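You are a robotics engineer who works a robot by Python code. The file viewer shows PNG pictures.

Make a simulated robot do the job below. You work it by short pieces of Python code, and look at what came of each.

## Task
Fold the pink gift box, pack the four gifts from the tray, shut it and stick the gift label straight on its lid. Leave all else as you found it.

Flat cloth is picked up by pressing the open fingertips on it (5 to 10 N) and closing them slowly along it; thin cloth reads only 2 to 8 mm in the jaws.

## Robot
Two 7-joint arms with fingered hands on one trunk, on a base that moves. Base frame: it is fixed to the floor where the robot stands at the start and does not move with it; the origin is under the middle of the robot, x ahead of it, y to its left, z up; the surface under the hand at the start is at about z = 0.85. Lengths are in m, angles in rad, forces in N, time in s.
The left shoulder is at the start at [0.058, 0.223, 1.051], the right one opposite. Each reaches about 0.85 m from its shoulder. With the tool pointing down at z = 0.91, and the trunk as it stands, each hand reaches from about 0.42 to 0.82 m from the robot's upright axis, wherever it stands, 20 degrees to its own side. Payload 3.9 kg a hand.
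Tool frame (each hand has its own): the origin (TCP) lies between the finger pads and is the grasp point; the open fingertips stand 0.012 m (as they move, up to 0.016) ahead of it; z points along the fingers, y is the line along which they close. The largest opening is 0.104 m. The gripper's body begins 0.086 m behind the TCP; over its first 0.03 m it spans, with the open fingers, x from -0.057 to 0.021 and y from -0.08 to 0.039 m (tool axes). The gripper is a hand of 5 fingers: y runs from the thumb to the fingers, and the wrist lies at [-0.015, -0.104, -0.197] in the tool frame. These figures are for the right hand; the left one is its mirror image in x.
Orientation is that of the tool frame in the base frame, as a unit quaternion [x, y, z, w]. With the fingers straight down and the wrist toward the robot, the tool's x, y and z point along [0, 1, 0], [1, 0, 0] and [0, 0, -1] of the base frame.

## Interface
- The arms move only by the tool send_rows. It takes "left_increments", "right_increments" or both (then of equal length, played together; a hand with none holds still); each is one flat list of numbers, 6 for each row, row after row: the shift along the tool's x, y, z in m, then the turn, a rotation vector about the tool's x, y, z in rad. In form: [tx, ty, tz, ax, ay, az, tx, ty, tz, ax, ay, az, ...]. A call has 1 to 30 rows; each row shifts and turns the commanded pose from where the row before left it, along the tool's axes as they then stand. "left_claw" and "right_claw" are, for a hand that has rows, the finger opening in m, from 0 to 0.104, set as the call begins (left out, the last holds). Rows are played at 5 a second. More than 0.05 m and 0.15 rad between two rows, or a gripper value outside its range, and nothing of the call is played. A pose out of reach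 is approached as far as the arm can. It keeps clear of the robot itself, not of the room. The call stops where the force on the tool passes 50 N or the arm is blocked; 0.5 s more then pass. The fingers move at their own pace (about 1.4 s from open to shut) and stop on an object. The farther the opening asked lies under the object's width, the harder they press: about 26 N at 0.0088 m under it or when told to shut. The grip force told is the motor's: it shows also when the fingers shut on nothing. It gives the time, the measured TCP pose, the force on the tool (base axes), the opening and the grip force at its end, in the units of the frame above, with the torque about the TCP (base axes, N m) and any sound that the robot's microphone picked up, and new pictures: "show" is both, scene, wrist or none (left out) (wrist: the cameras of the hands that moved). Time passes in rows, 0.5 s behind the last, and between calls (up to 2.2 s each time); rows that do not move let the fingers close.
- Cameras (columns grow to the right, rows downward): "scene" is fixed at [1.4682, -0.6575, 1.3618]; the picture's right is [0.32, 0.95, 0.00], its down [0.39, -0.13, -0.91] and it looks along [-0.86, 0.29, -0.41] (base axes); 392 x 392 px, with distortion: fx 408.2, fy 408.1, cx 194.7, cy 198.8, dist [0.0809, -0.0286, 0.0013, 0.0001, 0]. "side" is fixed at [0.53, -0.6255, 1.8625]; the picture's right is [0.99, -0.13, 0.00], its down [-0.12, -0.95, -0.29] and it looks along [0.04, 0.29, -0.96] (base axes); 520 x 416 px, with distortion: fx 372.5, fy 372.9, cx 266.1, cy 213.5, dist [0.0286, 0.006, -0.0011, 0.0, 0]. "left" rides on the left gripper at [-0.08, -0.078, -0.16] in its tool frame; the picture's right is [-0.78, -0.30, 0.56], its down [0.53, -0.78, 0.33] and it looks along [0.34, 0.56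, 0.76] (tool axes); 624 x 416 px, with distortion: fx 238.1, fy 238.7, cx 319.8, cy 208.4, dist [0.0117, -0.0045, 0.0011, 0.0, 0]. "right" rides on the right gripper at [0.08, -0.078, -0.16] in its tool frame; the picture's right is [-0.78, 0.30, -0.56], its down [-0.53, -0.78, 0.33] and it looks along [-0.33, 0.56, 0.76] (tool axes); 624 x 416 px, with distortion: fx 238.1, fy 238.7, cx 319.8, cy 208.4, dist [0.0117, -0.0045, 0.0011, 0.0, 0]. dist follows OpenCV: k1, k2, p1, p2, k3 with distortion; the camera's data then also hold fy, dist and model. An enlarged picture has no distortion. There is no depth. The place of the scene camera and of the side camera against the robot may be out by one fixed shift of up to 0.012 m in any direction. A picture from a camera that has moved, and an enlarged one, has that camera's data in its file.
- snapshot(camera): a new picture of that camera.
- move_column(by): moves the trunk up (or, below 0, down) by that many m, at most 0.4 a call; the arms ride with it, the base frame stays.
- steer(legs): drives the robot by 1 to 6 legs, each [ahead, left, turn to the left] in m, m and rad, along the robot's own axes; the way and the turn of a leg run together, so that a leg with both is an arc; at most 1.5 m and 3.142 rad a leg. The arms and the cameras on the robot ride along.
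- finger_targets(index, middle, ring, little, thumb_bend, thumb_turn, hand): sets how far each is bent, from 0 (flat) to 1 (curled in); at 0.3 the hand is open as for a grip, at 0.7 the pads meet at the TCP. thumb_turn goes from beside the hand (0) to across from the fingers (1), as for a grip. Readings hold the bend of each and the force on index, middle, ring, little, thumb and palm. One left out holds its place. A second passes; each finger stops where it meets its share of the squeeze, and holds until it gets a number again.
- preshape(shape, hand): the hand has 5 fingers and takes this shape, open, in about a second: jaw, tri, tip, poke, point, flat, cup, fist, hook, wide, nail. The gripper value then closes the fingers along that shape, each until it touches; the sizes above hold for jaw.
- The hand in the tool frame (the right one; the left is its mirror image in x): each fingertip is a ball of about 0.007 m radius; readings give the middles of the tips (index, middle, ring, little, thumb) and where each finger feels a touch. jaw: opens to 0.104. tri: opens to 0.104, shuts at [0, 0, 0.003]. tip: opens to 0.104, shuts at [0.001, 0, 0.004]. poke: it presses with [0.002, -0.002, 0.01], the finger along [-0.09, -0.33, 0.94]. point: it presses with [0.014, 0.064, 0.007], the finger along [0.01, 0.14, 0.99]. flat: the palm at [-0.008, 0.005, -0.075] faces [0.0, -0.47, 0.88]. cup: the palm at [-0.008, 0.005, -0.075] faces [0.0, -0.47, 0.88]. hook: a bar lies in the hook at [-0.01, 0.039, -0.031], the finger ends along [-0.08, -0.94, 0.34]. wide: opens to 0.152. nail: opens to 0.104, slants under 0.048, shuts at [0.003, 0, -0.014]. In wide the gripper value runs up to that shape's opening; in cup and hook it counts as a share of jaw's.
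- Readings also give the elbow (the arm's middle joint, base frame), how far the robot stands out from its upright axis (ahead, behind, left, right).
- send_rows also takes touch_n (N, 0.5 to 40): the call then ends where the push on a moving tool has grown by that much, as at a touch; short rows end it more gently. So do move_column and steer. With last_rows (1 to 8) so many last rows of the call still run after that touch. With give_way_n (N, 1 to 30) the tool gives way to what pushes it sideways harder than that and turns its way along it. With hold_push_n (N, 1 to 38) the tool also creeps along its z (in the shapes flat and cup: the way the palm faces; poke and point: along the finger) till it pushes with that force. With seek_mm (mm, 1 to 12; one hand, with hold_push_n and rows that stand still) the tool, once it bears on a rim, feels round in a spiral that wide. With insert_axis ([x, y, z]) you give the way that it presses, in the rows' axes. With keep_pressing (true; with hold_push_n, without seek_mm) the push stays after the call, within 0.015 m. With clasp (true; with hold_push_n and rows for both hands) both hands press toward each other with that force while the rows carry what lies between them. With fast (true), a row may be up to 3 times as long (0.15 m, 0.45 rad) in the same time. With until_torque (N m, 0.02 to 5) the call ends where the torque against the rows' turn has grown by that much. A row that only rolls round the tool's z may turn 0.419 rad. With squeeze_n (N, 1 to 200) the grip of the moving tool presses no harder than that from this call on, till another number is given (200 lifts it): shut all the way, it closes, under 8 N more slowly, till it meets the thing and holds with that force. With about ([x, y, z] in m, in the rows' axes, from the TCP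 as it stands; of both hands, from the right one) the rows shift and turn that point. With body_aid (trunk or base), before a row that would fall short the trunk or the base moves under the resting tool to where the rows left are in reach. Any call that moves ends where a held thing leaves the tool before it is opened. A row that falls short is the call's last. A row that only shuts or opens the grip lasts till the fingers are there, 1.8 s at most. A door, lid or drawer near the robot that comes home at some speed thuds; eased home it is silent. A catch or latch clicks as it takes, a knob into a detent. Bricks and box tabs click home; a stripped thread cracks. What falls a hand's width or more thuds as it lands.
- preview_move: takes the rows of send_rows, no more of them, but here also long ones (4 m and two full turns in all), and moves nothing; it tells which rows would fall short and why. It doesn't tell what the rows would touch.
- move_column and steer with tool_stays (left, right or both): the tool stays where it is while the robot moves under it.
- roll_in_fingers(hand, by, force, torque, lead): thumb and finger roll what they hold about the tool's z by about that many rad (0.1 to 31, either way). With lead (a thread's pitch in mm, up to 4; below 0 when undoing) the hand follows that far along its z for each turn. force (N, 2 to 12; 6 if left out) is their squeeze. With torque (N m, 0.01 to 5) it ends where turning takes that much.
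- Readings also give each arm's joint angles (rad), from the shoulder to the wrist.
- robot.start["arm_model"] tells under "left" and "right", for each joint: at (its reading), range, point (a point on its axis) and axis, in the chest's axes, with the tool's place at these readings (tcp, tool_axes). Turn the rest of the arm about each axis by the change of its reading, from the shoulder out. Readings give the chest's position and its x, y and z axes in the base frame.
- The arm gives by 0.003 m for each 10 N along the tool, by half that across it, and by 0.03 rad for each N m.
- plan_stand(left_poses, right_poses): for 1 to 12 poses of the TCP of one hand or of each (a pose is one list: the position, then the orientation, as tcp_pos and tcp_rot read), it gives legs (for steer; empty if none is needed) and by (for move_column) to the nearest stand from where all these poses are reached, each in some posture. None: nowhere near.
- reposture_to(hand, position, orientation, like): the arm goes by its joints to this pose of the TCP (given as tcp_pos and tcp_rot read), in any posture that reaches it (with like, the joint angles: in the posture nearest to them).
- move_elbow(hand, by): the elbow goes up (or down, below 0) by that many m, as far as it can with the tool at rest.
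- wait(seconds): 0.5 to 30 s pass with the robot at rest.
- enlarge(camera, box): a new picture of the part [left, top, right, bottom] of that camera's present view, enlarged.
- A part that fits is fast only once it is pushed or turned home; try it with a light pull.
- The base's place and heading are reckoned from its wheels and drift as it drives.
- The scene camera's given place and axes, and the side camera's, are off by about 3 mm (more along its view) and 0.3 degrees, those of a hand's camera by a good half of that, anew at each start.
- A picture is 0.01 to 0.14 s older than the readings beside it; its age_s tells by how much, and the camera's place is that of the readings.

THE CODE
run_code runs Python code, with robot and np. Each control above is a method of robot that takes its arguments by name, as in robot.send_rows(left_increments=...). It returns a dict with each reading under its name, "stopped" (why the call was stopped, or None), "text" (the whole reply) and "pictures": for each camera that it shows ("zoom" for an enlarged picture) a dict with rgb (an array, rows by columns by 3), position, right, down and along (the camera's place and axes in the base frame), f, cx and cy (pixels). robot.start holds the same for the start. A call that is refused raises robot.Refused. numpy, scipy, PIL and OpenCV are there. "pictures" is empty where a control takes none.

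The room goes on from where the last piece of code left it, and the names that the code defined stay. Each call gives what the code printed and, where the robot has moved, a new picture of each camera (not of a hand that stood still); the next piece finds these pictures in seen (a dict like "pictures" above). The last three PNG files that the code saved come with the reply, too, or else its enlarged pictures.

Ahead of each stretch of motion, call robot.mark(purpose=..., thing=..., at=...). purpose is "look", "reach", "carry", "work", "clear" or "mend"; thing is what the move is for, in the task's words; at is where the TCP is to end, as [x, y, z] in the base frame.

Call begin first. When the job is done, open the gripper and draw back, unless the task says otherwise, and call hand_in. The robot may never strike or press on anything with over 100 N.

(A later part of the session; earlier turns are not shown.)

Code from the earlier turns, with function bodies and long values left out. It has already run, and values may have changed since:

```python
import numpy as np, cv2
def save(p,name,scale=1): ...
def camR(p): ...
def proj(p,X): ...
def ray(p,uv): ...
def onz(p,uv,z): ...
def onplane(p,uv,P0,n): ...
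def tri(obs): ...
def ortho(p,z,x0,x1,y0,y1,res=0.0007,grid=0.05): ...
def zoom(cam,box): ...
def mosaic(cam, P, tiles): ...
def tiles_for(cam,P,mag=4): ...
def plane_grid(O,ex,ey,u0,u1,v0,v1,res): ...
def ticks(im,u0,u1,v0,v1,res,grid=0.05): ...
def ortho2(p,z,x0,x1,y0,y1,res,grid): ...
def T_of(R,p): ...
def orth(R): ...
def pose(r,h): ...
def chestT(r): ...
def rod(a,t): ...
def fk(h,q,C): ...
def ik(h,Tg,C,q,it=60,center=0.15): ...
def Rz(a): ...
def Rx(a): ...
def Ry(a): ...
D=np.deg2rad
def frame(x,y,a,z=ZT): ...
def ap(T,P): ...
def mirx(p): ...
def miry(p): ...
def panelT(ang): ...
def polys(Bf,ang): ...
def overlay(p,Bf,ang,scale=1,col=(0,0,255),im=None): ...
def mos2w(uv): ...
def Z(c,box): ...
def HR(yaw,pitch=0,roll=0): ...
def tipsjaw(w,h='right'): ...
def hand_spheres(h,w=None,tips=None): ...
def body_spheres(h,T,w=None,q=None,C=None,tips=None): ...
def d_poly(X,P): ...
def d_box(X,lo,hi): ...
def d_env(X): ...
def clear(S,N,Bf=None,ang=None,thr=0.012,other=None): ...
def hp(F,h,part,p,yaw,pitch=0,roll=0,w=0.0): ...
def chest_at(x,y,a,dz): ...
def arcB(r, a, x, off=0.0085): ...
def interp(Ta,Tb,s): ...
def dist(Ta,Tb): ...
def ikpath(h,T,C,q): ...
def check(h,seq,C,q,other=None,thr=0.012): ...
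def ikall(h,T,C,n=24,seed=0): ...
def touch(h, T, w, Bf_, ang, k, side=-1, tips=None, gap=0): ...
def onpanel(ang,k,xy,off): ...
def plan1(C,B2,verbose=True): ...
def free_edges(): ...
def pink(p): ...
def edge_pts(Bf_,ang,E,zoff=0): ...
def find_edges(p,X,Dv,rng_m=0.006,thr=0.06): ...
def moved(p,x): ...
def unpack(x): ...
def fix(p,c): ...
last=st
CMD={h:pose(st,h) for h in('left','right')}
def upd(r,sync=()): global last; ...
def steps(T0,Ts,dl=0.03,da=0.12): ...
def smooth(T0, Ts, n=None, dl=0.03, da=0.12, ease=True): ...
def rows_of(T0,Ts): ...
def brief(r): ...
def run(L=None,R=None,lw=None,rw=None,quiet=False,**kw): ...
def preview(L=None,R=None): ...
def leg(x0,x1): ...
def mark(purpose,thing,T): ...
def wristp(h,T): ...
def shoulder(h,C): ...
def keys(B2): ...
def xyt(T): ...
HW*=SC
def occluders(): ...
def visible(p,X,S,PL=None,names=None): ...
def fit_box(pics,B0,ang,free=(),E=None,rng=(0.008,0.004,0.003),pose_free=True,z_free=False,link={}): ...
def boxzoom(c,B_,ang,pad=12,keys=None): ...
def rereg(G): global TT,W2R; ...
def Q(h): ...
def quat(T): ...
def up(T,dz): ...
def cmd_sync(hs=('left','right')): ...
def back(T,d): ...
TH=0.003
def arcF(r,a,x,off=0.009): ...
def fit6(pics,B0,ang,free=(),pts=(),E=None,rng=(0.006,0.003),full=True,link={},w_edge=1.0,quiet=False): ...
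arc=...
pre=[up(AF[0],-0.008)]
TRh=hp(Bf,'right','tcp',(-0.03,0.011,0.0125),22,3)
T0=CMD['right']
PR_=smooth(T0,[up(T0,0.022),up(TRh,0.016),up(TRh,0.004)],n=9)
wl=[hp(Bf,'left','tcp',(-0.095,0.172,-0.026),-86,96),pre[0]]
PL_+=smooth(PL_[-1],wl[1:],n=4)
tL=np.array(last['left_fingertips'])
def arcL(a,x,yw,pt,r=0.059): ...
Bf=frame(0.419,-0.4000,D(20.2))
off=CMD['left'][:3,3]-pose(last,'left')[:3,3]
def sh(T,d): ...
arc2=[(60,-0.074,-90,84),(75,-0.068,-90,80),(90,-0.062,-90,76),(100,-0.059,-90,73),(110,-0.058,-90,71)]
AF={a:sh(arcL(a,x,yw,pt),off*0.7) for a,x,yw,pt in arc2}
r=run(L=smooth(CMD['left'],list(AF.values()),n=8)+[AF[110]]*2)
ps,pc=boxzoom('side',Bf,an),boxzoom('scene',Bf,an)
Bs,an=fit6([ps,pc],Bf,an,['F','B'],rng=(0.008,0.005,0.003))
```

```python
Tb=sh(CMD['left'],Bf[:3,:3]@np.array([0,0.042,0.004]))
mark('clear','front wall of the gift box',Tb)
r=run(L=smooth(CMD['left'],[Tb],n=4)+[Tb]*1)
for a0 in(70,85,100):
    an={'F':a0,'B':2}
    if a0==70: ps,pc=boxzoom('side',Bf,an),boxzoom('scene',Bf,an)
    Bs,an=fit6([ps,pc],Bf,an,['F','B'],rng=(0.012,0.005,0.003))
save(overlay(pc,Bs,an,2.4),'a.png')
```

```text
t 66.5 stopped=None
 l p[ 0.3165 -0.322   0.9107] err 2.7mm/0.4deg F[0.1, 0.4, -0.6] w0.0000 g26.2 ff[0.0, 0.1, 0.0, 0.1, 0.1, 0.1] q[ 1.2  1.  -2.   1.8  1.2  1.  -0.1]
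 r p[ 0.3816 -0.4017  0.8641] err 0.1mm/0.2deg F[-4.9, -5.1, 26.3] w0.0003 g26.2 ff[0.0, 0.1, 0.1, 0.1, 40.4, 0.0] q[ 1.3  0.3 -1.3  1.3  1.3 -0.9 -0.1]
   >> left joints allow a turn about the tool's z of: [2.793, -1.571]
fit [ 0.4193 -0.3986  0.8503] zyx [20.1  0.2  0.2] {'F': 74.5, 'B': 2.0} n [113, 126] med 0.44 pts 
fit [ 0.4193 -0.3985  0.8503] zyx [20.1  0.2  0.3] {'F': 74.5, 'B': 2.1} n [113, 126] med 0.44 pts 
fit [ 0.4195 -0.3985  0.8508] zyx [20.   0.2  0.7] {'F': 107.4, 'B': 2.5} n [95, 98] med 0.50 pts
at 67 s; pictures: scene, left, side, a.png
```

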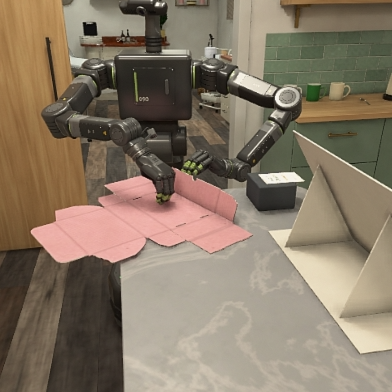

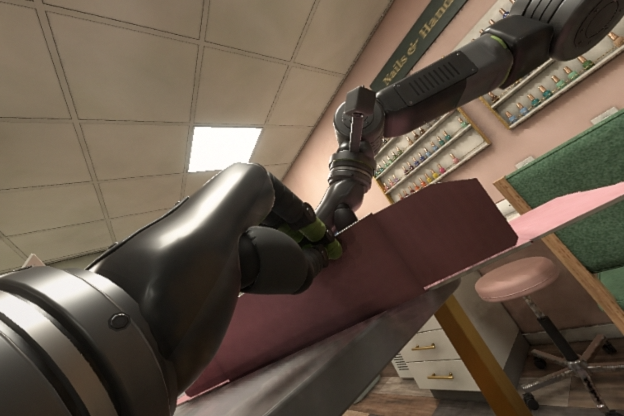

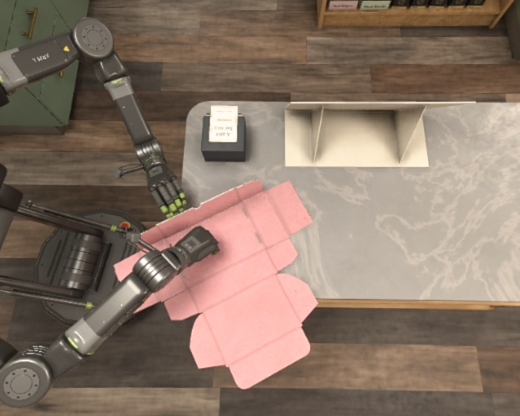

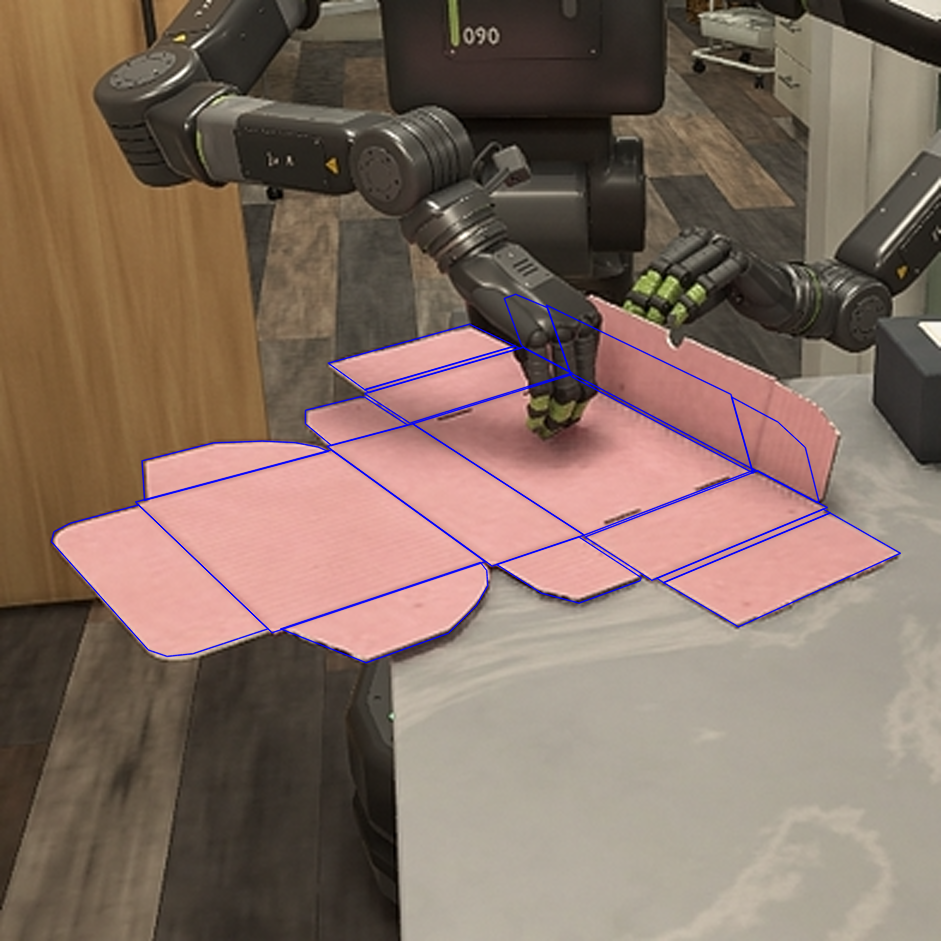

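```python
cmd_sync(); C=chestT(last); tR=np.array(last['right_fingertips'])
TRh=hp(Bf,'right','tcp',(-0.015,-0.024,0.0135),22,3)
arc3=[(80,-0.064,-90,76),(100,-0.060,-90,70),(116,-0.058,-90,63),(131,-0.058,-90,55)]
AF={a:sh(arcL(a,x,yw,pt,r=0.058),off*0.5) for a,x,yw,pt in arc3}
qq,oR=check('right',[(TRh,0,Bf,{'F':133})],C,Q('right'))
check('left',[(AF[a],0,Bf,{'F':a}) for a in AF],C,Q('left'),oR)
T0=pose(last,'right')
mark('work','front wall of the gift box (fold it further)',AF[131])
r=run(R=smooth(CMD['right'],[up(T0,0.008),up(TRh,0.007),up(TRh,0.001)],n=6),quiet=True)
r=run(R=[CMD['right']]*2,hold_push_n=16,keep_pressing=True)
r=run(L=smooth(CMD['left'],list(AF.values()),n=8)+[AF[131]]*3); print(r.get('left_touch'))
an={'F':131,'B':2}
ps,pc=boxzoom('side',Bf,an),boxzoom('scene',Bf,an)
Bs,an=fit6([ps,pc],Bf,an,['F','B'],rng=(0.008,0.005,0.003))
save(overlay(pc,Bs,an,2.4),'a.png')
```

```text
left cmd-meas [0.9 1.8 1.1]
right cmd-meas [  2.2  -0.2 -18.2]
r ok [ 1.3  0.2 -1.3  1.1  1.4 -0.9 -0.3] elz 1.05 ['middleTip-table 3', 'middleTip-floor -0']
l ok [ 1.1  0.9 -1.9  1.7  1.2  1.1 -0.1] elz 1.04 ['middleTip-F -2']
l ok [ 1.2  0.9 -1.8  1.7  1.2  0.9 -0.1] elz 1.05 ['middleTip-F -2']
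l ok [ 1.2  0.9 -1.8  1.8  1.3  0.7 -0.1] elz 1.05 ['middleTip-F -2']
l ok [ 1.2  0.9 -1.7  1.8  1.3  0.5 -0.2] elz 1.06 ['thumbTip-F -2']
t 69.3 stopped=None
 l p[ 0.3208 -0.3208  0.9109] err 3.5mm/0.1deg F[-0.4, 1.6, 0.5] w0.0000 g26.0 ff[0.0, 0.0, 0.0, 0.1, 0.0, 0.0] q[ 1.2  1.  -2.   1.8  1.2  1.  -0.1]
 r p[ 0.4134 -0.4268  0.8636] err 1.3mm/0.5deg F[-2.2, -3.3, 10.9] w0.0003 g25.8 ff[0.0, 0.0, 0.0, 0.0, 0.0, 0.0] q[ 1.3  0.2 -1.3  1.1  1.4 -0.9 -0.3]
   >> right joints allow a turn about the tool's z of: [2.094, -0.698]
t 71.6 stopped=None
 l p[ 0.3406 -0.3764  0.9   ] err 2.2mm/0.2deg F[-1.2, 3.0, 3.0] w0.0000 g25.9 ff[0.0, 0.1, 0.0, 0.0, 0.0, 0.1] q[ 1.4  0.9 -2.   1.8  1.5  0.6 -0.2]
 r p[ 0.4156 -0.4274  0.8642] err 2.4mm/0.5deg F[1.7, -2.8, 14.8] w0.0003 g26.1 ff[0.0, 0.1, 0.0, 0.1, 0.1, 0.0] q[ 1.3  0.2 -1.3  1.1  1.4 -0.9 -0.3]
   >> left joints allow a turn about the tool's z of: [4.538, -1.222]
None
fit [ 0.4216 -0.4146  0.8503] zyx [23.   0.1  0.6] {'F': 118.6, 'B': 2.6} n [115, 114] med 0.40 pts
at 72 s; pictures: scene, right, left, side, a.png
```

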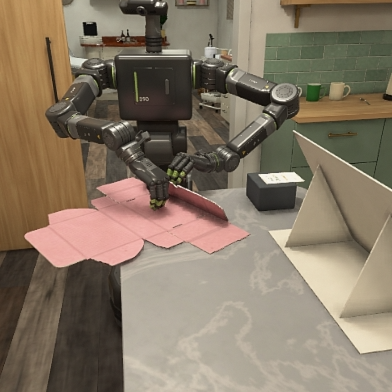

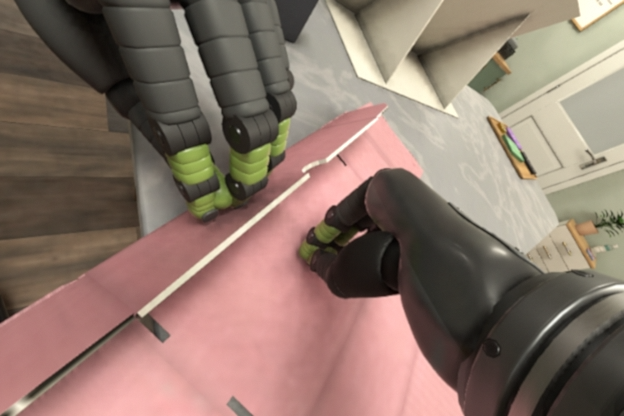

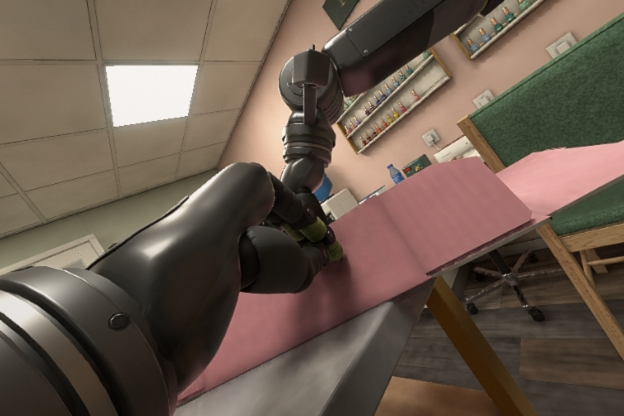

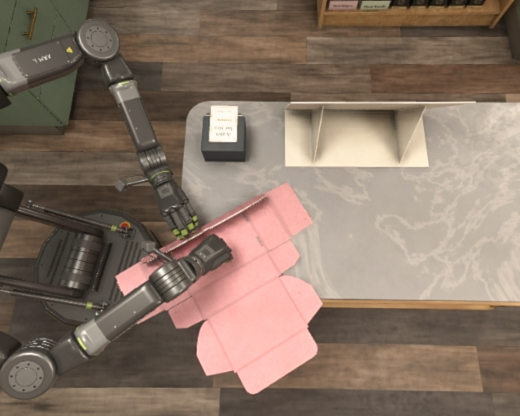

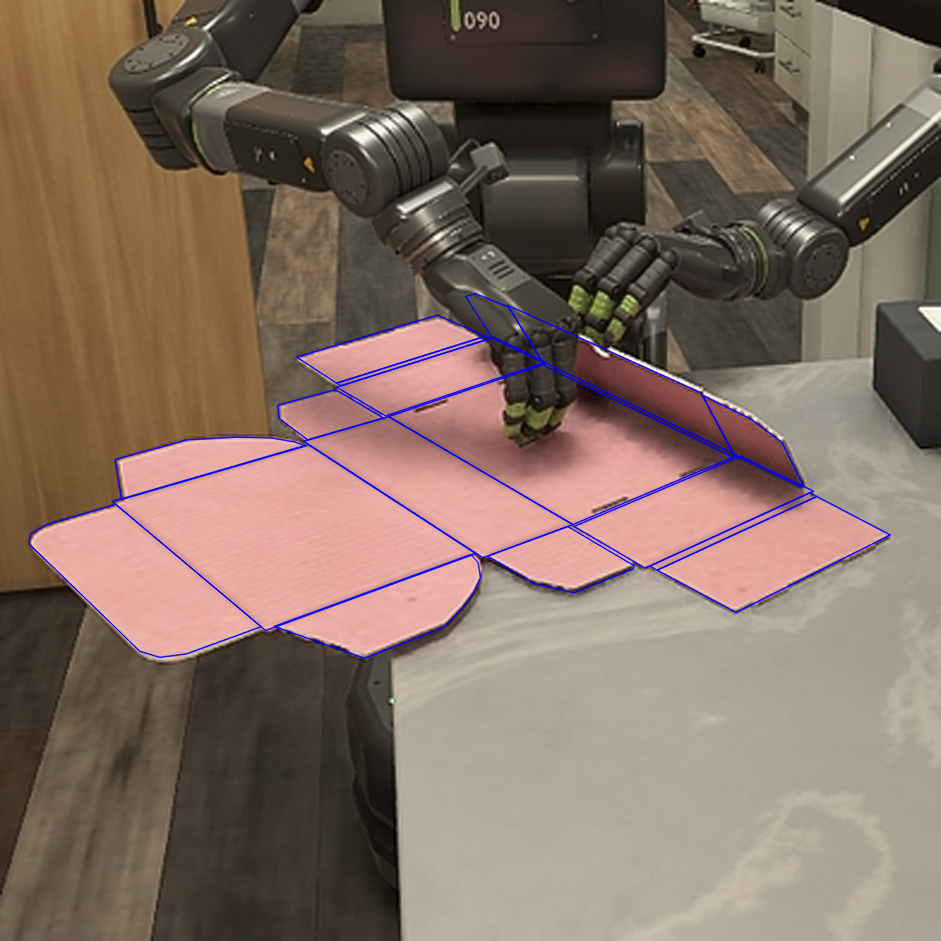

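```python
Bf=frame(0.4213,-0.416,D(23.1))
AF={a:sh(arcL(a,x,yw,pt,r=0.058),off*0.4) for a,x,yw,pt in [(125,-0.055,-92,55),(132,-0.055,-92,52)]}
r=run(L=smooth(CMD['left'],list(AF.values()),n=4)+[AF[132]]*4)
an={'F':131,'B':2}
ps,pc=boxzoom('side',Bf,an),boxzoom('scene',Bf,an)
Bs,an=fit6([ps,pc],Bf,an,['F','B'],rng=(0.008,0.005,0.003))
Tb=hp(Bf,'left','tcp',(-0.03,0.135,0.075),-92,42)
mark('clear','front wall of the gift box',Tb)
r=run(L=smooth(CMD['left'],[hp(Bf,'left','tcp',(-0.055,0.085,0.062),-92,50),Tb],n=6)+[Tb])
ps,pc=boxzoom('side',Bf,{'F':80}),boxzoom('scene',Bf,{'F':80})
for a0 in(65,85):
    Bs,an=fit6([ps,pc],Bf,{'F':a0,'B':2},['F','B'],rng=(0.014,0.005,0.003))
save(overlay(pc,Bs,an,2.4),'a.png')
```

```text
t 73.3 stopped=None
 l p[ 0.3447 -0.3954  0.8999] err 2.4mm/0.5deg F[-1.5, 3.3, 2.8] w0.0000 g26.3 ff[0.0, 0.0, 0.1, 0.0, 0.0, 0.1] q[ 1.4  0.8 -1.9  1.8  1.6  0.5 -0.3]
 r p[ 0.4157 -0.4273  0.8642] err 2.4mm/0.5deg F[3.1, -3.4, 15.2] w0.0003 g26.0 ff[0.0, 0.0, 0.1, 0.1, 0.1, 0.1] q[ 1.3  0.2 -1.3  1.1  1.4 -0.9 -0.3]
   >> left joints allow a turn about the tool's z of: [4.538, -1.047]
fit [ 0.4218 -0.4147  0.8505] zyx [23.   0.1  0.7] {'F': 136.1, 'B': 2.8} n [102, 114] med 0.48 pts 
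t 75.9 stopped=None
 l p[ 0.3411 -0.3034  0.9246] err 0.6mm/0.3deg F[0.0, 0.3, 0.5] w0.0000 g26.5 ff[0.1, 0.0, 0.0, 0.0, 0.1, 0.0] q[ 1.6  1.1 -2.   2.   1.4  0.2 -0. ]
 r p[ 0.4157 -0.4273  0.8642] err 2.4mm/0.4deg F[0.9, -2.7, 14.8] w0.0003 g25.8 ff[0.0, 0.0, 0.0, 0.0, 0.1, 0.0] q[ 1.3  0.2 -1.3  1.1  1.4 -0.9 -0.3]
   >> left joints allow a turn about the tool's z of: [0.0, 0.0]
fit [ 0.4216 -0.4147  0.8503] zyx [23.1  0.2  0.4] {'F': 68.9, 'B': 2.4} n [121, 123] med 0.44 pts 
fit [ 0.4216 -0.4146  0.8503] zyx [23.1  0.2  0.4] {'F': 68.9, 'B': 2.4} n [121, 123] med 0.44 pts
at 76 s; pictures: scene, left, side, a.png
```

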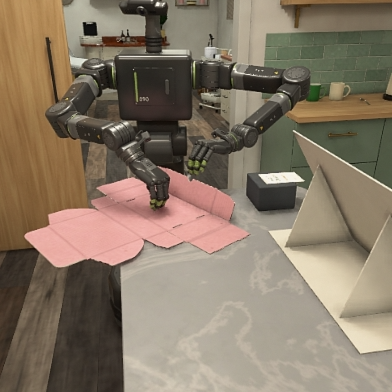

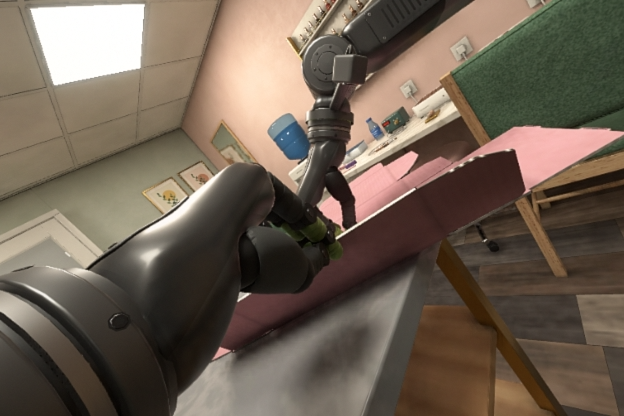

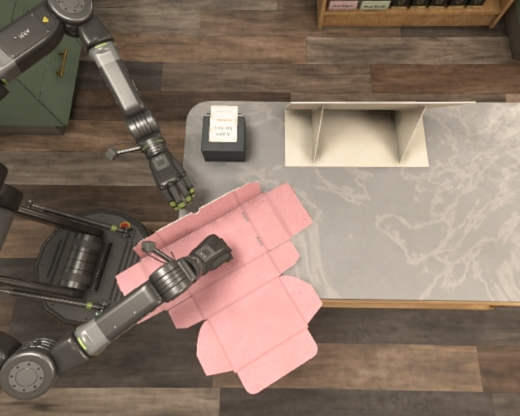

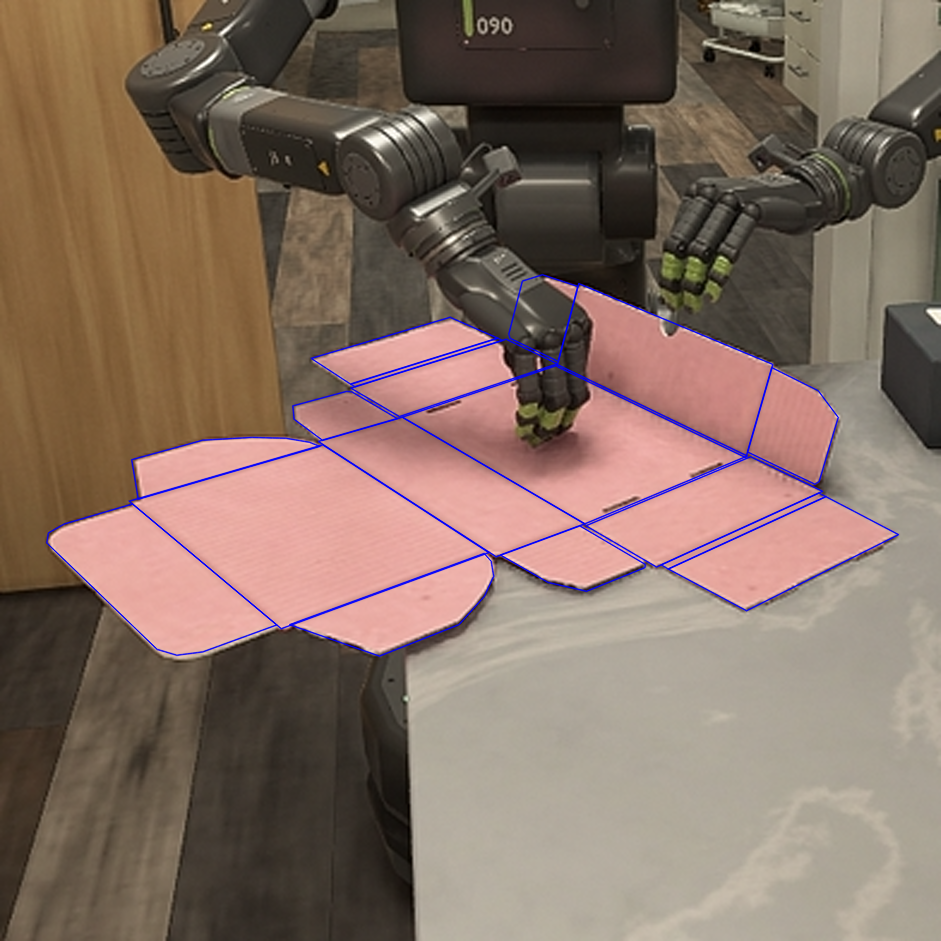

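```python
Bf=frame(0.4214,-0.416,D(23.1)); A={'F':69}; cmd_sync(); C=chestT(last)
tC=np.array([[0.007,0.004,0.004],[-0.011,0.002,0.004],[-0.028,0.0035,0],[-0.042,0.006,-0.012],[0,-0.001,0.002]])
def tipsjaw(w,h='right'):
    y=0.0075+w/2; s=np.array([1 if h=='right' else -1,1,1])
    t=np.array([[0.006,y,0.0035],[-0.011,y,0.004],[-0.028,y+0.001,0],[-0.043,y+0.001,-0.012-0.008*max(w-0.05,0)/0.054],[0,-y,0.0025]])
    return (tC if w<=0.0 else t)*s
TLh=hp(Bf,'left','tcp',(-0.015,0.038,0.0135),-92,12)
qL1,oL=check('left',[(hp(Bf,'left','tcp',(-0.022,0.095,0.10),-92,28),0,Bf,A),(hp(Bf,'left','tcp',(-0.015,0.048,0.06),-92,16),0,Bf,A),(TLh,0,Bf,dict(A,B=124))],C,Q('left'))
def arcB(r,a,x,off=0.0085):
    a=D(a); return (x,-HW-r*np.cos(a)-off*np.sin(a),TH/2+r*np.sin(a)-off*np.cos(a))
def poseB(r,a,x,yw,pt,rl=0,w=0.104):
    an=dict(A,B=a); return touch('right',hp(Bf,'right','index',arcB(r,a,x),yw,pt,rl,w=w),w,Bf,an,'lid',gap=0.0003)
kb=[(0.135,0,-0.07,-15,84),(0.135,15,-0.07,-5,80),(0.135,32,-0.07,8,73),(0.13,50,-0.07,18,64),(0.12,70,-0.07,27,54),(0.11,90,-0.065,35,43),(0.10,107,-0.06,42,34),(0.10,122,-0.06,45,25),(0.10,135,-0.06,46,17),(0.10,147,-0.06,46,9),(0.10,157,-0.06,46,4)]
AB={k[1]:poseB(*k) for k in kb}
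way=[hp(Bf,'right','tcp',(-0.06,-0.05,0.06),15,15),hp(Bf,'right','tcp',(-0.19,-0.17,0.055),0,48),hp(Bf,'right','middle',(-0.225,-0.215,0.01),-12,75,w=0.104),hp(Bf,'right','middle',(-0.19,-0.225,-0.028),-15,84,w=0.104),up(AB[0],-0.012)]
PR_=smooth(pose(last,'right'),way); print(len(PR_))
q,_=check('right',[(T,min(0.104,0.015*i),Bf,A) for i,T in enumerate(PR_)],C,Q('right'),thr=0.008)
q,_=check('right',[(AB[a],0.104,Bf,dict(A,B=a)) for a in AB],C,q,oL)
preview(R=way+list(AB.values()))
```

```text
left cmd-meas [ 0.5  0.1 -0. ]
right cmd-meas [ -2.4  -0.2 -10.3]
l ok [ 1.5  1.  -1.6  1.9  1.4 -0.3  0. ] elz 1.12 []
l ok [ 1.5  0.8 -1.6  1.7  1.4 -0.5  0. ] elz 1.11 []
l ok [ 1.4  0.7 -1.6  1.6  1.4 -0.6  0. ] elz 1.09 ['middleTip-table 3', 'middleTip-floor 0']
23
r ok [ 1.3  0.3 -1.2  1.2  1.3 -0.9 -0.2] elz 1.05 []
r ok [ 1.3  0.4 -1.2  1.3  1.3 -0.9 -0.2] elz 1.05 []
r ok [ 1.2  0.4 -1.2  1.4  1.3 -0.9 -0.2] elz 1.04 []
r ok [ 1.2  0.5 -1.1  1.5  1.3 -0.8 -0.2] elz 1.04 []
r ok [ 1.1  0.6 -1.1  1.5  1.3 -0.7 -0.2] elz 1.03 []
r ok [ 1.1  0.7 -1.1  1.6  1.3 -0.6 -0.2] elz 1.02 []
r ok [ 1.   0.8 -1.   1.6  1.4 -0.5 -0.3] elz 1.01 []
r ok [ 0.9  0.9 -1.   1.7  1.5 -0.4 -0.4] elz 1.01 []
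r ok [ 0.8  0.9 -0.9  1.7  1.7 -0.3 -0.7] elz 1.00 []
r ok [ 0.6  0.9 -0.7  1.7  1.9 -0.3 -1. ] elz 0.97 []
r ok [ 0.4  0.8 -0.4  1.7  2.  -0.4 -1.2] elz 0.94 []
r ok [ 0.2  0.6 -0.2  1.6  2.1 -0.5 -1.4] elz 0.89 []
r ok [ 0.2  0.4  0.   1.5  2.1 -0.6 -1.6] elz 0.86 []
r ok [ 0.2  0.3  0.2  1.4  2.2 -0.8 -1.8] elz 0.84 []
r ok [ 0.2  0.1  0.3  1.2  2.2 -1.  -2. ] elz 0.83 []
r ok [ 0.3  0.1  0.4  1.1  2.2 -1.1 -2.2] elz 0.83 []
r ok [ 0.4  0.   0.5  0.8  2.2 -1.3 -2.3] elz 0.85 []
r ok [ 0.5  0.1  0.6  0.5  2.2 -1.4 -2.5] elz 0.87 []
r ok [ 0.6  0.1  0.6  0.3  2.1 -1.4 -2.6] elz 0.89 []
r FAIL 7/1 [ 0.7  0.   0.7  0.3  2.  -1.4 -2.6] elz 0.89 []
r FAIL 13/2 [ 0.7  0.   0.7  0.3  2.  -1.4 -2.6] elz 0.90 []
r FAIL 19/3 [ 0.7 -0.   0.8  0.3  1.9 -1.3 -2.6] elz 0.90 []
r FAIL 25/3 [ 0.7 -0.1  0.8  0.3  1.9 -1.3 -2.6] elz 0.91 []
r FAIL 20/3 [ 0.8 -0.1  0.8  0.3  1.9 -1.3 -2.6] elz 0.91 ['littleTip-lid 0', 'middle-fn -1']
r FAIL 6/1 [ 0.8  0.   0.7  0.3  1.8 -1.3 -2.4] elz 0.92 ['middle-lid 0', 'middle-fn -0']
r ok [ 0.8  0.   0.6  0.5  1.6 -1.3 -2. ] elz 0.93 ['index-lid 0', 'index-fn 0']
r ok [ 0.8  0.1  0.4  0.8  1.5 -1.4 -1.7] elz 0.92 ['index-lid 0', 'index-fn 1']
r ok [ 0.8  0.1  0.2  1.   1.5 -1.4 -1.4] elz 0.92 ['indexTip-lid 0', 'index-fn 7']
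r ok [ 0.8  0.2  0.   1.   1.4 -1.5 -1.3] elz 0.94 ['indexTip-lid 0']
r ok [ 0.9  0.2 -0.1  1.   1.4 -1.5 -1.3] elz 0.96 ['indexTip-lid 0']
r ok [ 1.   0.2 -0.2  1.1  1.4 -1.6 -1.2] elz 0.97 ['indexTip-lid 0']
r ok [ 1.   0.2 -0.4  1.1  1.3 -1.6 -1.1] elz 0.97 ['indexTip-lid 0', 'indexTip-other:index 33']
r ok [ 1.   0.2 -0.5  1.2  1.3 -1.6 -1. ] elz 0.98 ['indexTip-lid 0', 'middleTip-other:index 25']
r ok [ 1.   0.2 -0.6  1.2  1.2 -1.5 -0.9] elz 0.98 ['middleTip-B 11', 'indexTip-lid 0', 'middle-other:index 17']
right hand would fall short: row 5, 6, 7 (row 5: joint 4 at its end (1 is at the shoulder); short by 0.059 m and 0.0 rad; another posture of the arm reaches the last pose; with body_aid the robot looks for a place from which the rows are in reach)
at 79 s; pictures: scene, side
```

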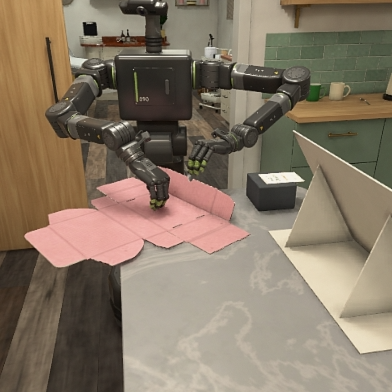

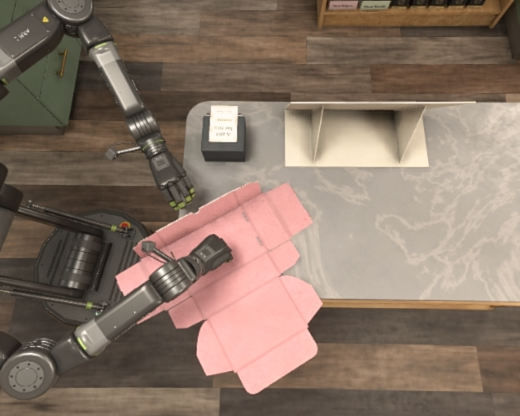

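```python
def chest_pred(dz,xy=None):
    x_,y_,a_=last['robot x, y, heading'] if xy is None else xy; z=last['chest position'][2]+dz; f=(z-1.0565)/(1.1522-1.0565)
    return frame(x_,y_,a_,0)@T_of(Ry(D(9.7+f*(3.3-9.7))),[0.0186+f*(-0.031),-0.002,z])
C2=chest_pred(-0.07)
kb=[(0.125,0,-0.075,-12,82),(0.125,15,-0.075,-3,78),(0.125,32,-0.07,9,72),(0.125,50,-0.07,19,64),(0.12,70,-0.07,27,54),(0.11,90,-0.065,35,43),(0.10,107,-0.06,42,34),(0.10,122,-0.06,45,25),(0.10,135,-0.06,46,17),(0.10,147,-0.06,46,9),(0.10,157,-0.06,46,4)]
AB={k[1]:poseB(*k) for k in kb}
qn=ikall('right',AB[0],C2,n=10); print([(round(m,2),q.round(1).tolist()) for m,q in qn[:3]])
q,_=check('right',[(AB[a],0.104,Bf,dict(A,B=a)) for a in (0,32,90,157)],C2,qn[0][1])
A2=dict(A,B=78); seq=[]
for a,yw in [(0,25),(65,-5),(130,-42)]:
    an=dict(A2,eBn=a); seq.append((touch('right',hp(Bf,'right','index',onpanel(an,'eBn',(-0.175,-0.122),-0.01),yw,45),0,Bf,an,'eBn'),0,Bf,an))
A2['eBn']=66
for a,yw in [(0,-20),(65,5),(130,42)]:
    an=dict(A2,eFn=a); seq.append((touch('right',hp(Bf,'right','ring',onpanel(an,'eFn',(-0.168,0.122),-0.01),yw,45),0,Bf,an,'eFn'),0,Bf,an))
A2.update(eFn=90,eBn=90)
for o,t,pt,w in [(0,0,80,.06),(45,0,65,.06),(90,0,50,.07),(90,45,35,.09),(90,90,15,.09),(90,135,5,.06),(90,170,0,.02)]:
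    an=dict(A2,On=o,Sn=t/2,In=t/2); seq.append((touch('right',hp(Bf,'right','middle',onpanel(an,'In',(-0.248,0),-0.01),0,pt,w=w),w,Bf,an,'In'),w,Bf,an))
_=check('right',seq,C2,q)
```

```text
[(np.float64(0.64), [0.6, 0.3, -0.6, 0.9, 0.2, 0.8, 0.4]), (np.float64(0.64), [1.0, 0.5, -1.5, 0.9, 1.2, 1.1, -0.0]), (np.float64(0.51), [0.6, 0.1, -0.1, 0.9, -0.5, 0.9, 0.7])]
r ok [ 0.6  0.3 -0.6  0.9  0.2  0.8  0.4] elz 0.81 ['littleTip-lid 0', 'middle-fn -1']
r ok [ 0.9  0.6 -0.9  1.1  0.1  0.8  0.9] elz 0.88 ['index-lid 0', 'index-fn 0']
r ok [ 1.5  0.8 -1.5  1.3 -0.3  0.8  1.6] elz 1.03 ['indexTip-lid 0']
r ok [ 1.9  0.5 -1.9  1.4 -0.8  0.9  2.2] elz 1.14 ['middleTip-B 11', 'indexTip-lid 0']
r ok [ 1.2  1.1 -1.3  1.7 -0.3  0.5  1.6] elz 1.00 ['index-eBn 0']
r ok [ 1.4  1.  -1.6  2.2 -0.2 -0.6  1.6] elz 1.01 ['indexTip-eBn -0']
r ok [ 1.2  0.4 -1.5  2.1 -0.3 -1.6  1.5] elz 0.94 ['indexTip-eBn 0']
r ok [ 0.9  0.3 -1.5  2.4 -0.6 -1.6  1.2] elz 0.85 ['little-eFn 0']
r ok [ 1.1  0.8 -1.4  2.4 -0.1 -0.8  1.2] elz 0.95 ['littleTip-eFn -0']
r ok [ 1.6  0.7 -1.8  1.8  0.2  0.4  1.2] elz 1.06 ['indexTip-F 10', 'middleTip-eFn 0']
r ok [-0.1  0.7 -0.6  1.9  0.3  0.7  0.1] elz 0.81 ['ring-In 0']
r ok [-0.   0.7 -0.3  2.4  0.5 -0.1  0.1] elz 0.82 ['middle-In 0']
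r ok [ 0.5  0.4 -0.4  2.3  0.5 -0.8  0.2] elz 0.80 ['middleTip-In -0']
r ok [ 0.7  0.4 -0.5  2.2  0.6 -1.2  0.3] elz 0.83 ['middleTip-In -0']
r ok [ 1.   0.3 -0.7  2.   0.7 -1.5  0.3] elz 0.89 ['middleTip-In -0']
r ok [ 1.3  0.2 -0.8  1.7  0.8 -1.6  0.4] elz 0.95 ['thumbTip-On 6', 'thumbTip-Sn -0', 'thumbTip-In -0']
r ok [ 1.2  0.3 -0.9  1.7  0.9 -1.5  0.4] elz 0.95 ['thumb-eFn 10', 'thumb-On 7', 'thumb-Sn 0', 'thumb-In 0']
at 79 s; pictures: none, as the robot has not moved
```

```python
mark('reach','back wall and lid of the gift box',AB[0])
r=robot.move_column(by=-0.07,tool_stays='both'); brief(r); upd(r); print(r['chest position'])
cmd_sync(); C=chestT(last)
way=[up(pose(last,'right'),0.02),hp(Bf,'right','tcp',(-0.075,-0.06,0.06),15,18),hp(Bf,'right','tcp',(-0.19,-0.16,0.05),0,48),hp(Bf,'right','middle',(-0.215,-0.205,0.005),-10,74,w=0.104),hp(Bf,'right','middle',(-0.18,-0.215,-0.03),-12,82,w=0.104),up(AB[0],-0.012)]
PR_=smooth(CMD['right'],way,n=22)
wl=[hp(Bf,'left','tcp',(-0.024,0.105,0.10),-92,30),hp(Bf,'left','tcp',(-0.015,0.052,0.075),-92,17),up(TLh,0.003)]
PL_=[CMD['left']]*3+smooth(CMD['left'],wl,n=15)+[wl[-1]]*4
def check2(PL_,PR_,lw,rw,B_,angs,thr=0.008,C=None):
    C=chestT(last) if C is None else C; qL_,qR_=Q('left'),Q('right')
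    for i,(a,b) in enumerate(zip(PL_,PR_)):
        qL_,e1,_=ikpath('left',a,C,qL_); qR_,e2,_=ikpath('right',b,C,qR_)
        wl_=lw(i) if callable(lw) else lw; wr_=rw(i) if callable(rw) else rw; an=angs(i) if callable(angs) else angs
        sl=body_spheres('left',a,wl_,qL_,C); sr=body_spheres('right',b,wr_,qR_,C)
        cl,cr=clear(*sl,B_,an,thr,sr),clear(*sr,B_,an,thr)
        if cl or cr or e1>0.002 or e2>0.002: print(i,'L',cl,'R',cr,'err %.0f %.0f'%(e1*1000,e2*1000))
    return qL_,qR_
print(check2(PL_,PR_,0,lambda i:min(0.104,0.015*i),Bf,A))
preview(L=PL_,R=PR_)
```

```text
t 81.1 stopped=None
 l p[ 0.3412 -0.3037  0.9252] err 0.8mm/0.0deg F[0.1, 0.9, -0.2] w0.0000 g26.1 ff[0.0, 0.0, 0.0, 0.1, 0.1, 0.1] q[ 1.7  1.2 -1.9  2.1  1.6  0.  -0.1]
 r p[ 0.4155 -0.4273  0.8642] err 10.5mm/0.2deg F[2.6, -1.8, 14.6] w0.0003 g26.1 ff[0.0, 0.1, 0.1, 0.1, 0.1, 0.0] q[ 1.5  0.3 -1.2  1.3  1.3 -1.1 -0.1]
[-0.1591, -0.2893, 1.0828]
left cmd-meas [ 0.2  0.4 -0.6]
right cmd-meas [ -2.   -0.1 -10.1]
17 L ['middleTip-table 6', 'middleTip-floor 3'] R [] err 0 0
18 L ['middleTip-table 6', 'middleTip-floor 3'] R [] err 0 0
19 L ['middleTip-table 6', 'middleTip-floor 3'] R [] err 0 0
20 L ['middleTip-table 6', 'middleTip-floor 3'] R [] err 0 0
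21 L ['middleTip-table 6', 'middleTip-floor 3'] R [] err 0 0
(array([ 1.48994322,  0.73798364, -1.40323822,  1.71549244,  1.34746719,
       -0.7659796 ,  0.09272227]), array([ 0.63212971, -0.11369845,  0.50701455,  0.84500297,  2.02799226,
       -1.12278673, -2.273938  ]))
every row is in reach
at 82 s; pictures: scene, side
```

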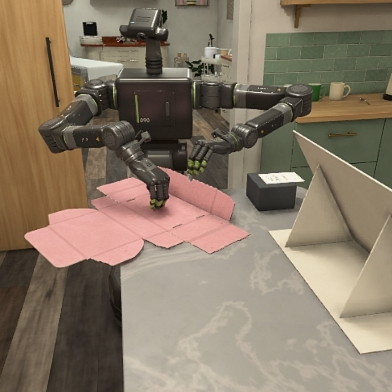

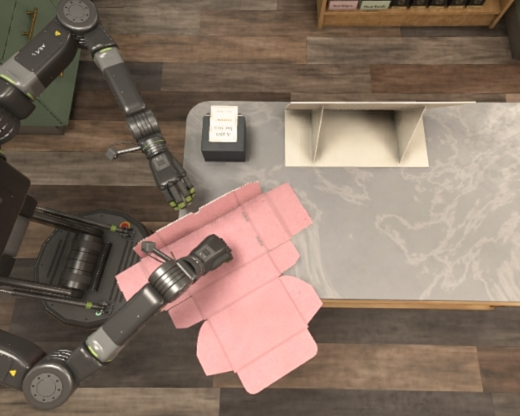

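```python
mark('reach','back wall and lid of the gift box',PR_[-1])
r=run(L=PL_[:11],R=PR_[:11],quiet=True)
r=run(L=PL_[11:],R=PR_[11:],rw=0.104)
mark('work','floor of the gift box (hold it down)',TLh)
r=run(L=[CMD['left']]*4,hold_push_n=28,keep_pressing=True)
print(r['left_fingertips'],r.get('left_touch'))
ps,pc=boxzoom('side',Bf,A),boxzoom('scene',Bf,A)
Bs,an=fit6([ps,pc],Bf,A,['F','B'],full=False)
```

```text
t 89.4 stopped=None
 l p[ 0.3929 -0.3869  0.8669] err 0.5mm/0.4deg F[0.1, 0.2, 0.6] w0.0000 g26.6 ff[0.1, 0.0, 0.1, 0.0, 0.0, 0.0] q[ 1.8  0.7 -1.8  1.7  1.5 -0.5  0.2]
 r p[ 0.4205 -0.6401  0.769 ] err 1.4mm/0.9deg F[-0.1, -0.5, -0.3] w0.0961 g0.0 ff[0.0, 0.1, 0.0, 0.1, 0.0, 0.0] q[ 0.6  0.   0.2  0.9  2.3 -1.  -2.3]
   >> left joints allow a turn about the tool's z of: [0.0, 0.0]
   >> right joints allow a turn about the tool's z of: [0.698, -1.571]
t 90.8 stopped=None
 l p[ 0.3937 -0.3902  0.8616] err 6.0mm/0.8deg F[-2.2, 6.3, 24.4] w0.0000 g25.6 ff[0.0, 0.0, 0.0, 0.0, 0.1, 0.0] q[ 1.8  0.7 -1.8  1.7  1.5 -0.5  0.2]
 r p[ 0.418  -0.6386  0.7691] err 3.7mm/0.8deg F[0.4, 0.1, -0.4] w0.0961 g0.1 ff[0.0, 0.1, 0.1, 0.1, 0.1, 0.0] q[ 0.6  0.   0.2  0.9  2.3 -1.  -2.3]
   >> left joints allow a turn about the tool's z of: [0.0, 0.0]
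[[-0.0063, -0.0022, 0.0025], [0.0101, 0.0037, 0.0036], [0.0281, 0.0034, 0.0002], [0.0422, 0.0061, -0.0118], [0.0009, 0.0034, -0.0002]] None
fit [ 0.4213 -0.415   0.85  ] zyx [23.1  0.   0. ] {'F': 68.5, 'B': 1.9} n [122, 123] med 0.60 pts
at 91 s; pictures: scene, right, left, side, 199_zoom.png, 201_zoom.png
```

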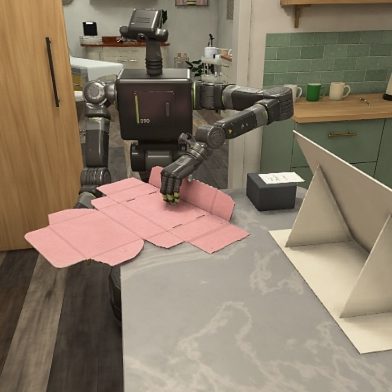

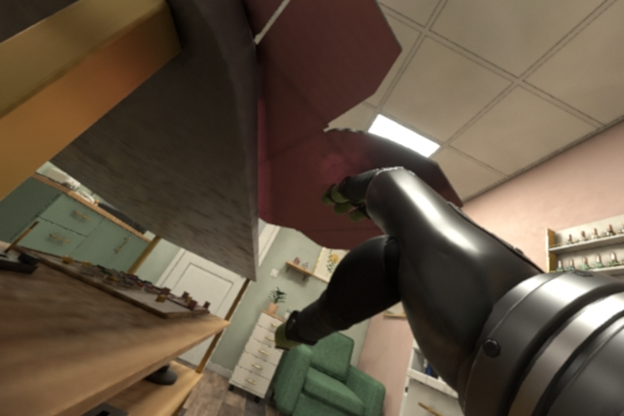

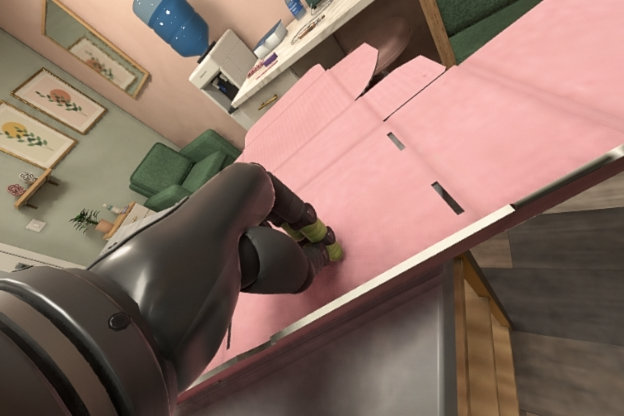

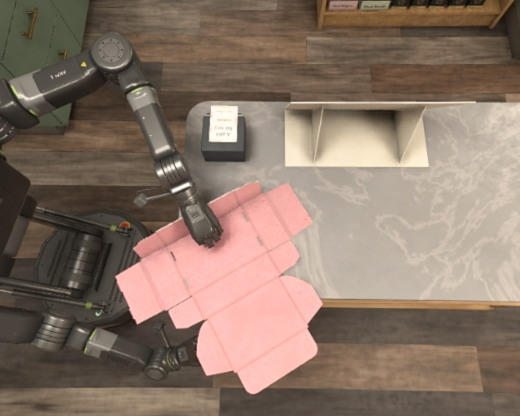

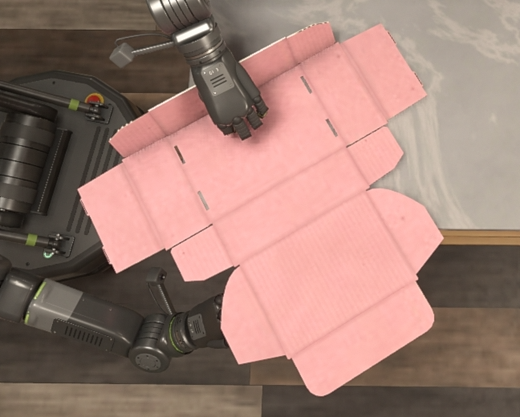

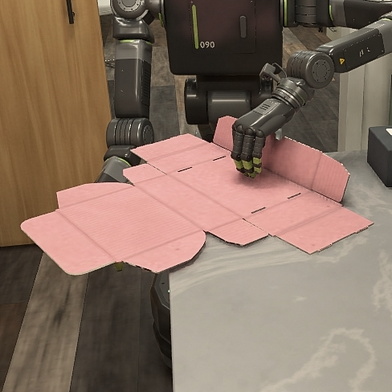

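```python
PR_=smooth(CMD['right'],[AB[a] for a in(0,15,32,50,70)],n=14)
preview(R=PR_+[AB[a] for a in(90,107,122)])
mark('work','back wall of the gift box',AB[122])
r=run(R=PR_); print(r.get('right_touch'))
an=dict(A,B=68,lid=3)
ps,pc=boxzoom('side',Bf,an),boxzoom('scene',Bf,an)
Bs,an=fit6([ps,pc],Bf,an,['F','B','lid'],rng=(0.014,0.006,0.003))
save(overlay(pc,Bs,an,2.4),'a.png')
```

```text
every row is in reach
t 96.6 stopped=None
 l p[ 0.3939 -0.3909  0.8624] err 1.1mm/0.3deg F[-4.0, 8.6, 26.8] w0.0000 g25.7 ff[0.0, 0.0, 0.0, 0.1, 0.0, 0.1] q[ 1.8  0.7 -1.8  1.7  1.5 -0.5  0.2]
 r p[ 0.3867 -0.5912  0.9176] err 2.9mm/1.0deg F[0.8, -2.8, -0.2] w0.0971 g0.0 ff[2.3, 0.0, 0.0, 0.0, 0.0, 0.0] q[ 0.9  0.5 -0.4  1.3  2.1 -1.  -1.2]
   >> right joints allow a turn about the tool's z of: [0.524, -1.92]
[[0.0106, 0.0643, 0.006], None, None, None, None]
fit [ 0.4199 -0.4144  0.8481] zyx [22.8 -0.2  1. ] {'F': 68.5, 'B': 68.1, 'lid': 6.5} n [125, 102] med 0.62 pts
at 97 s; pictures: scene, right, side, a.png
```

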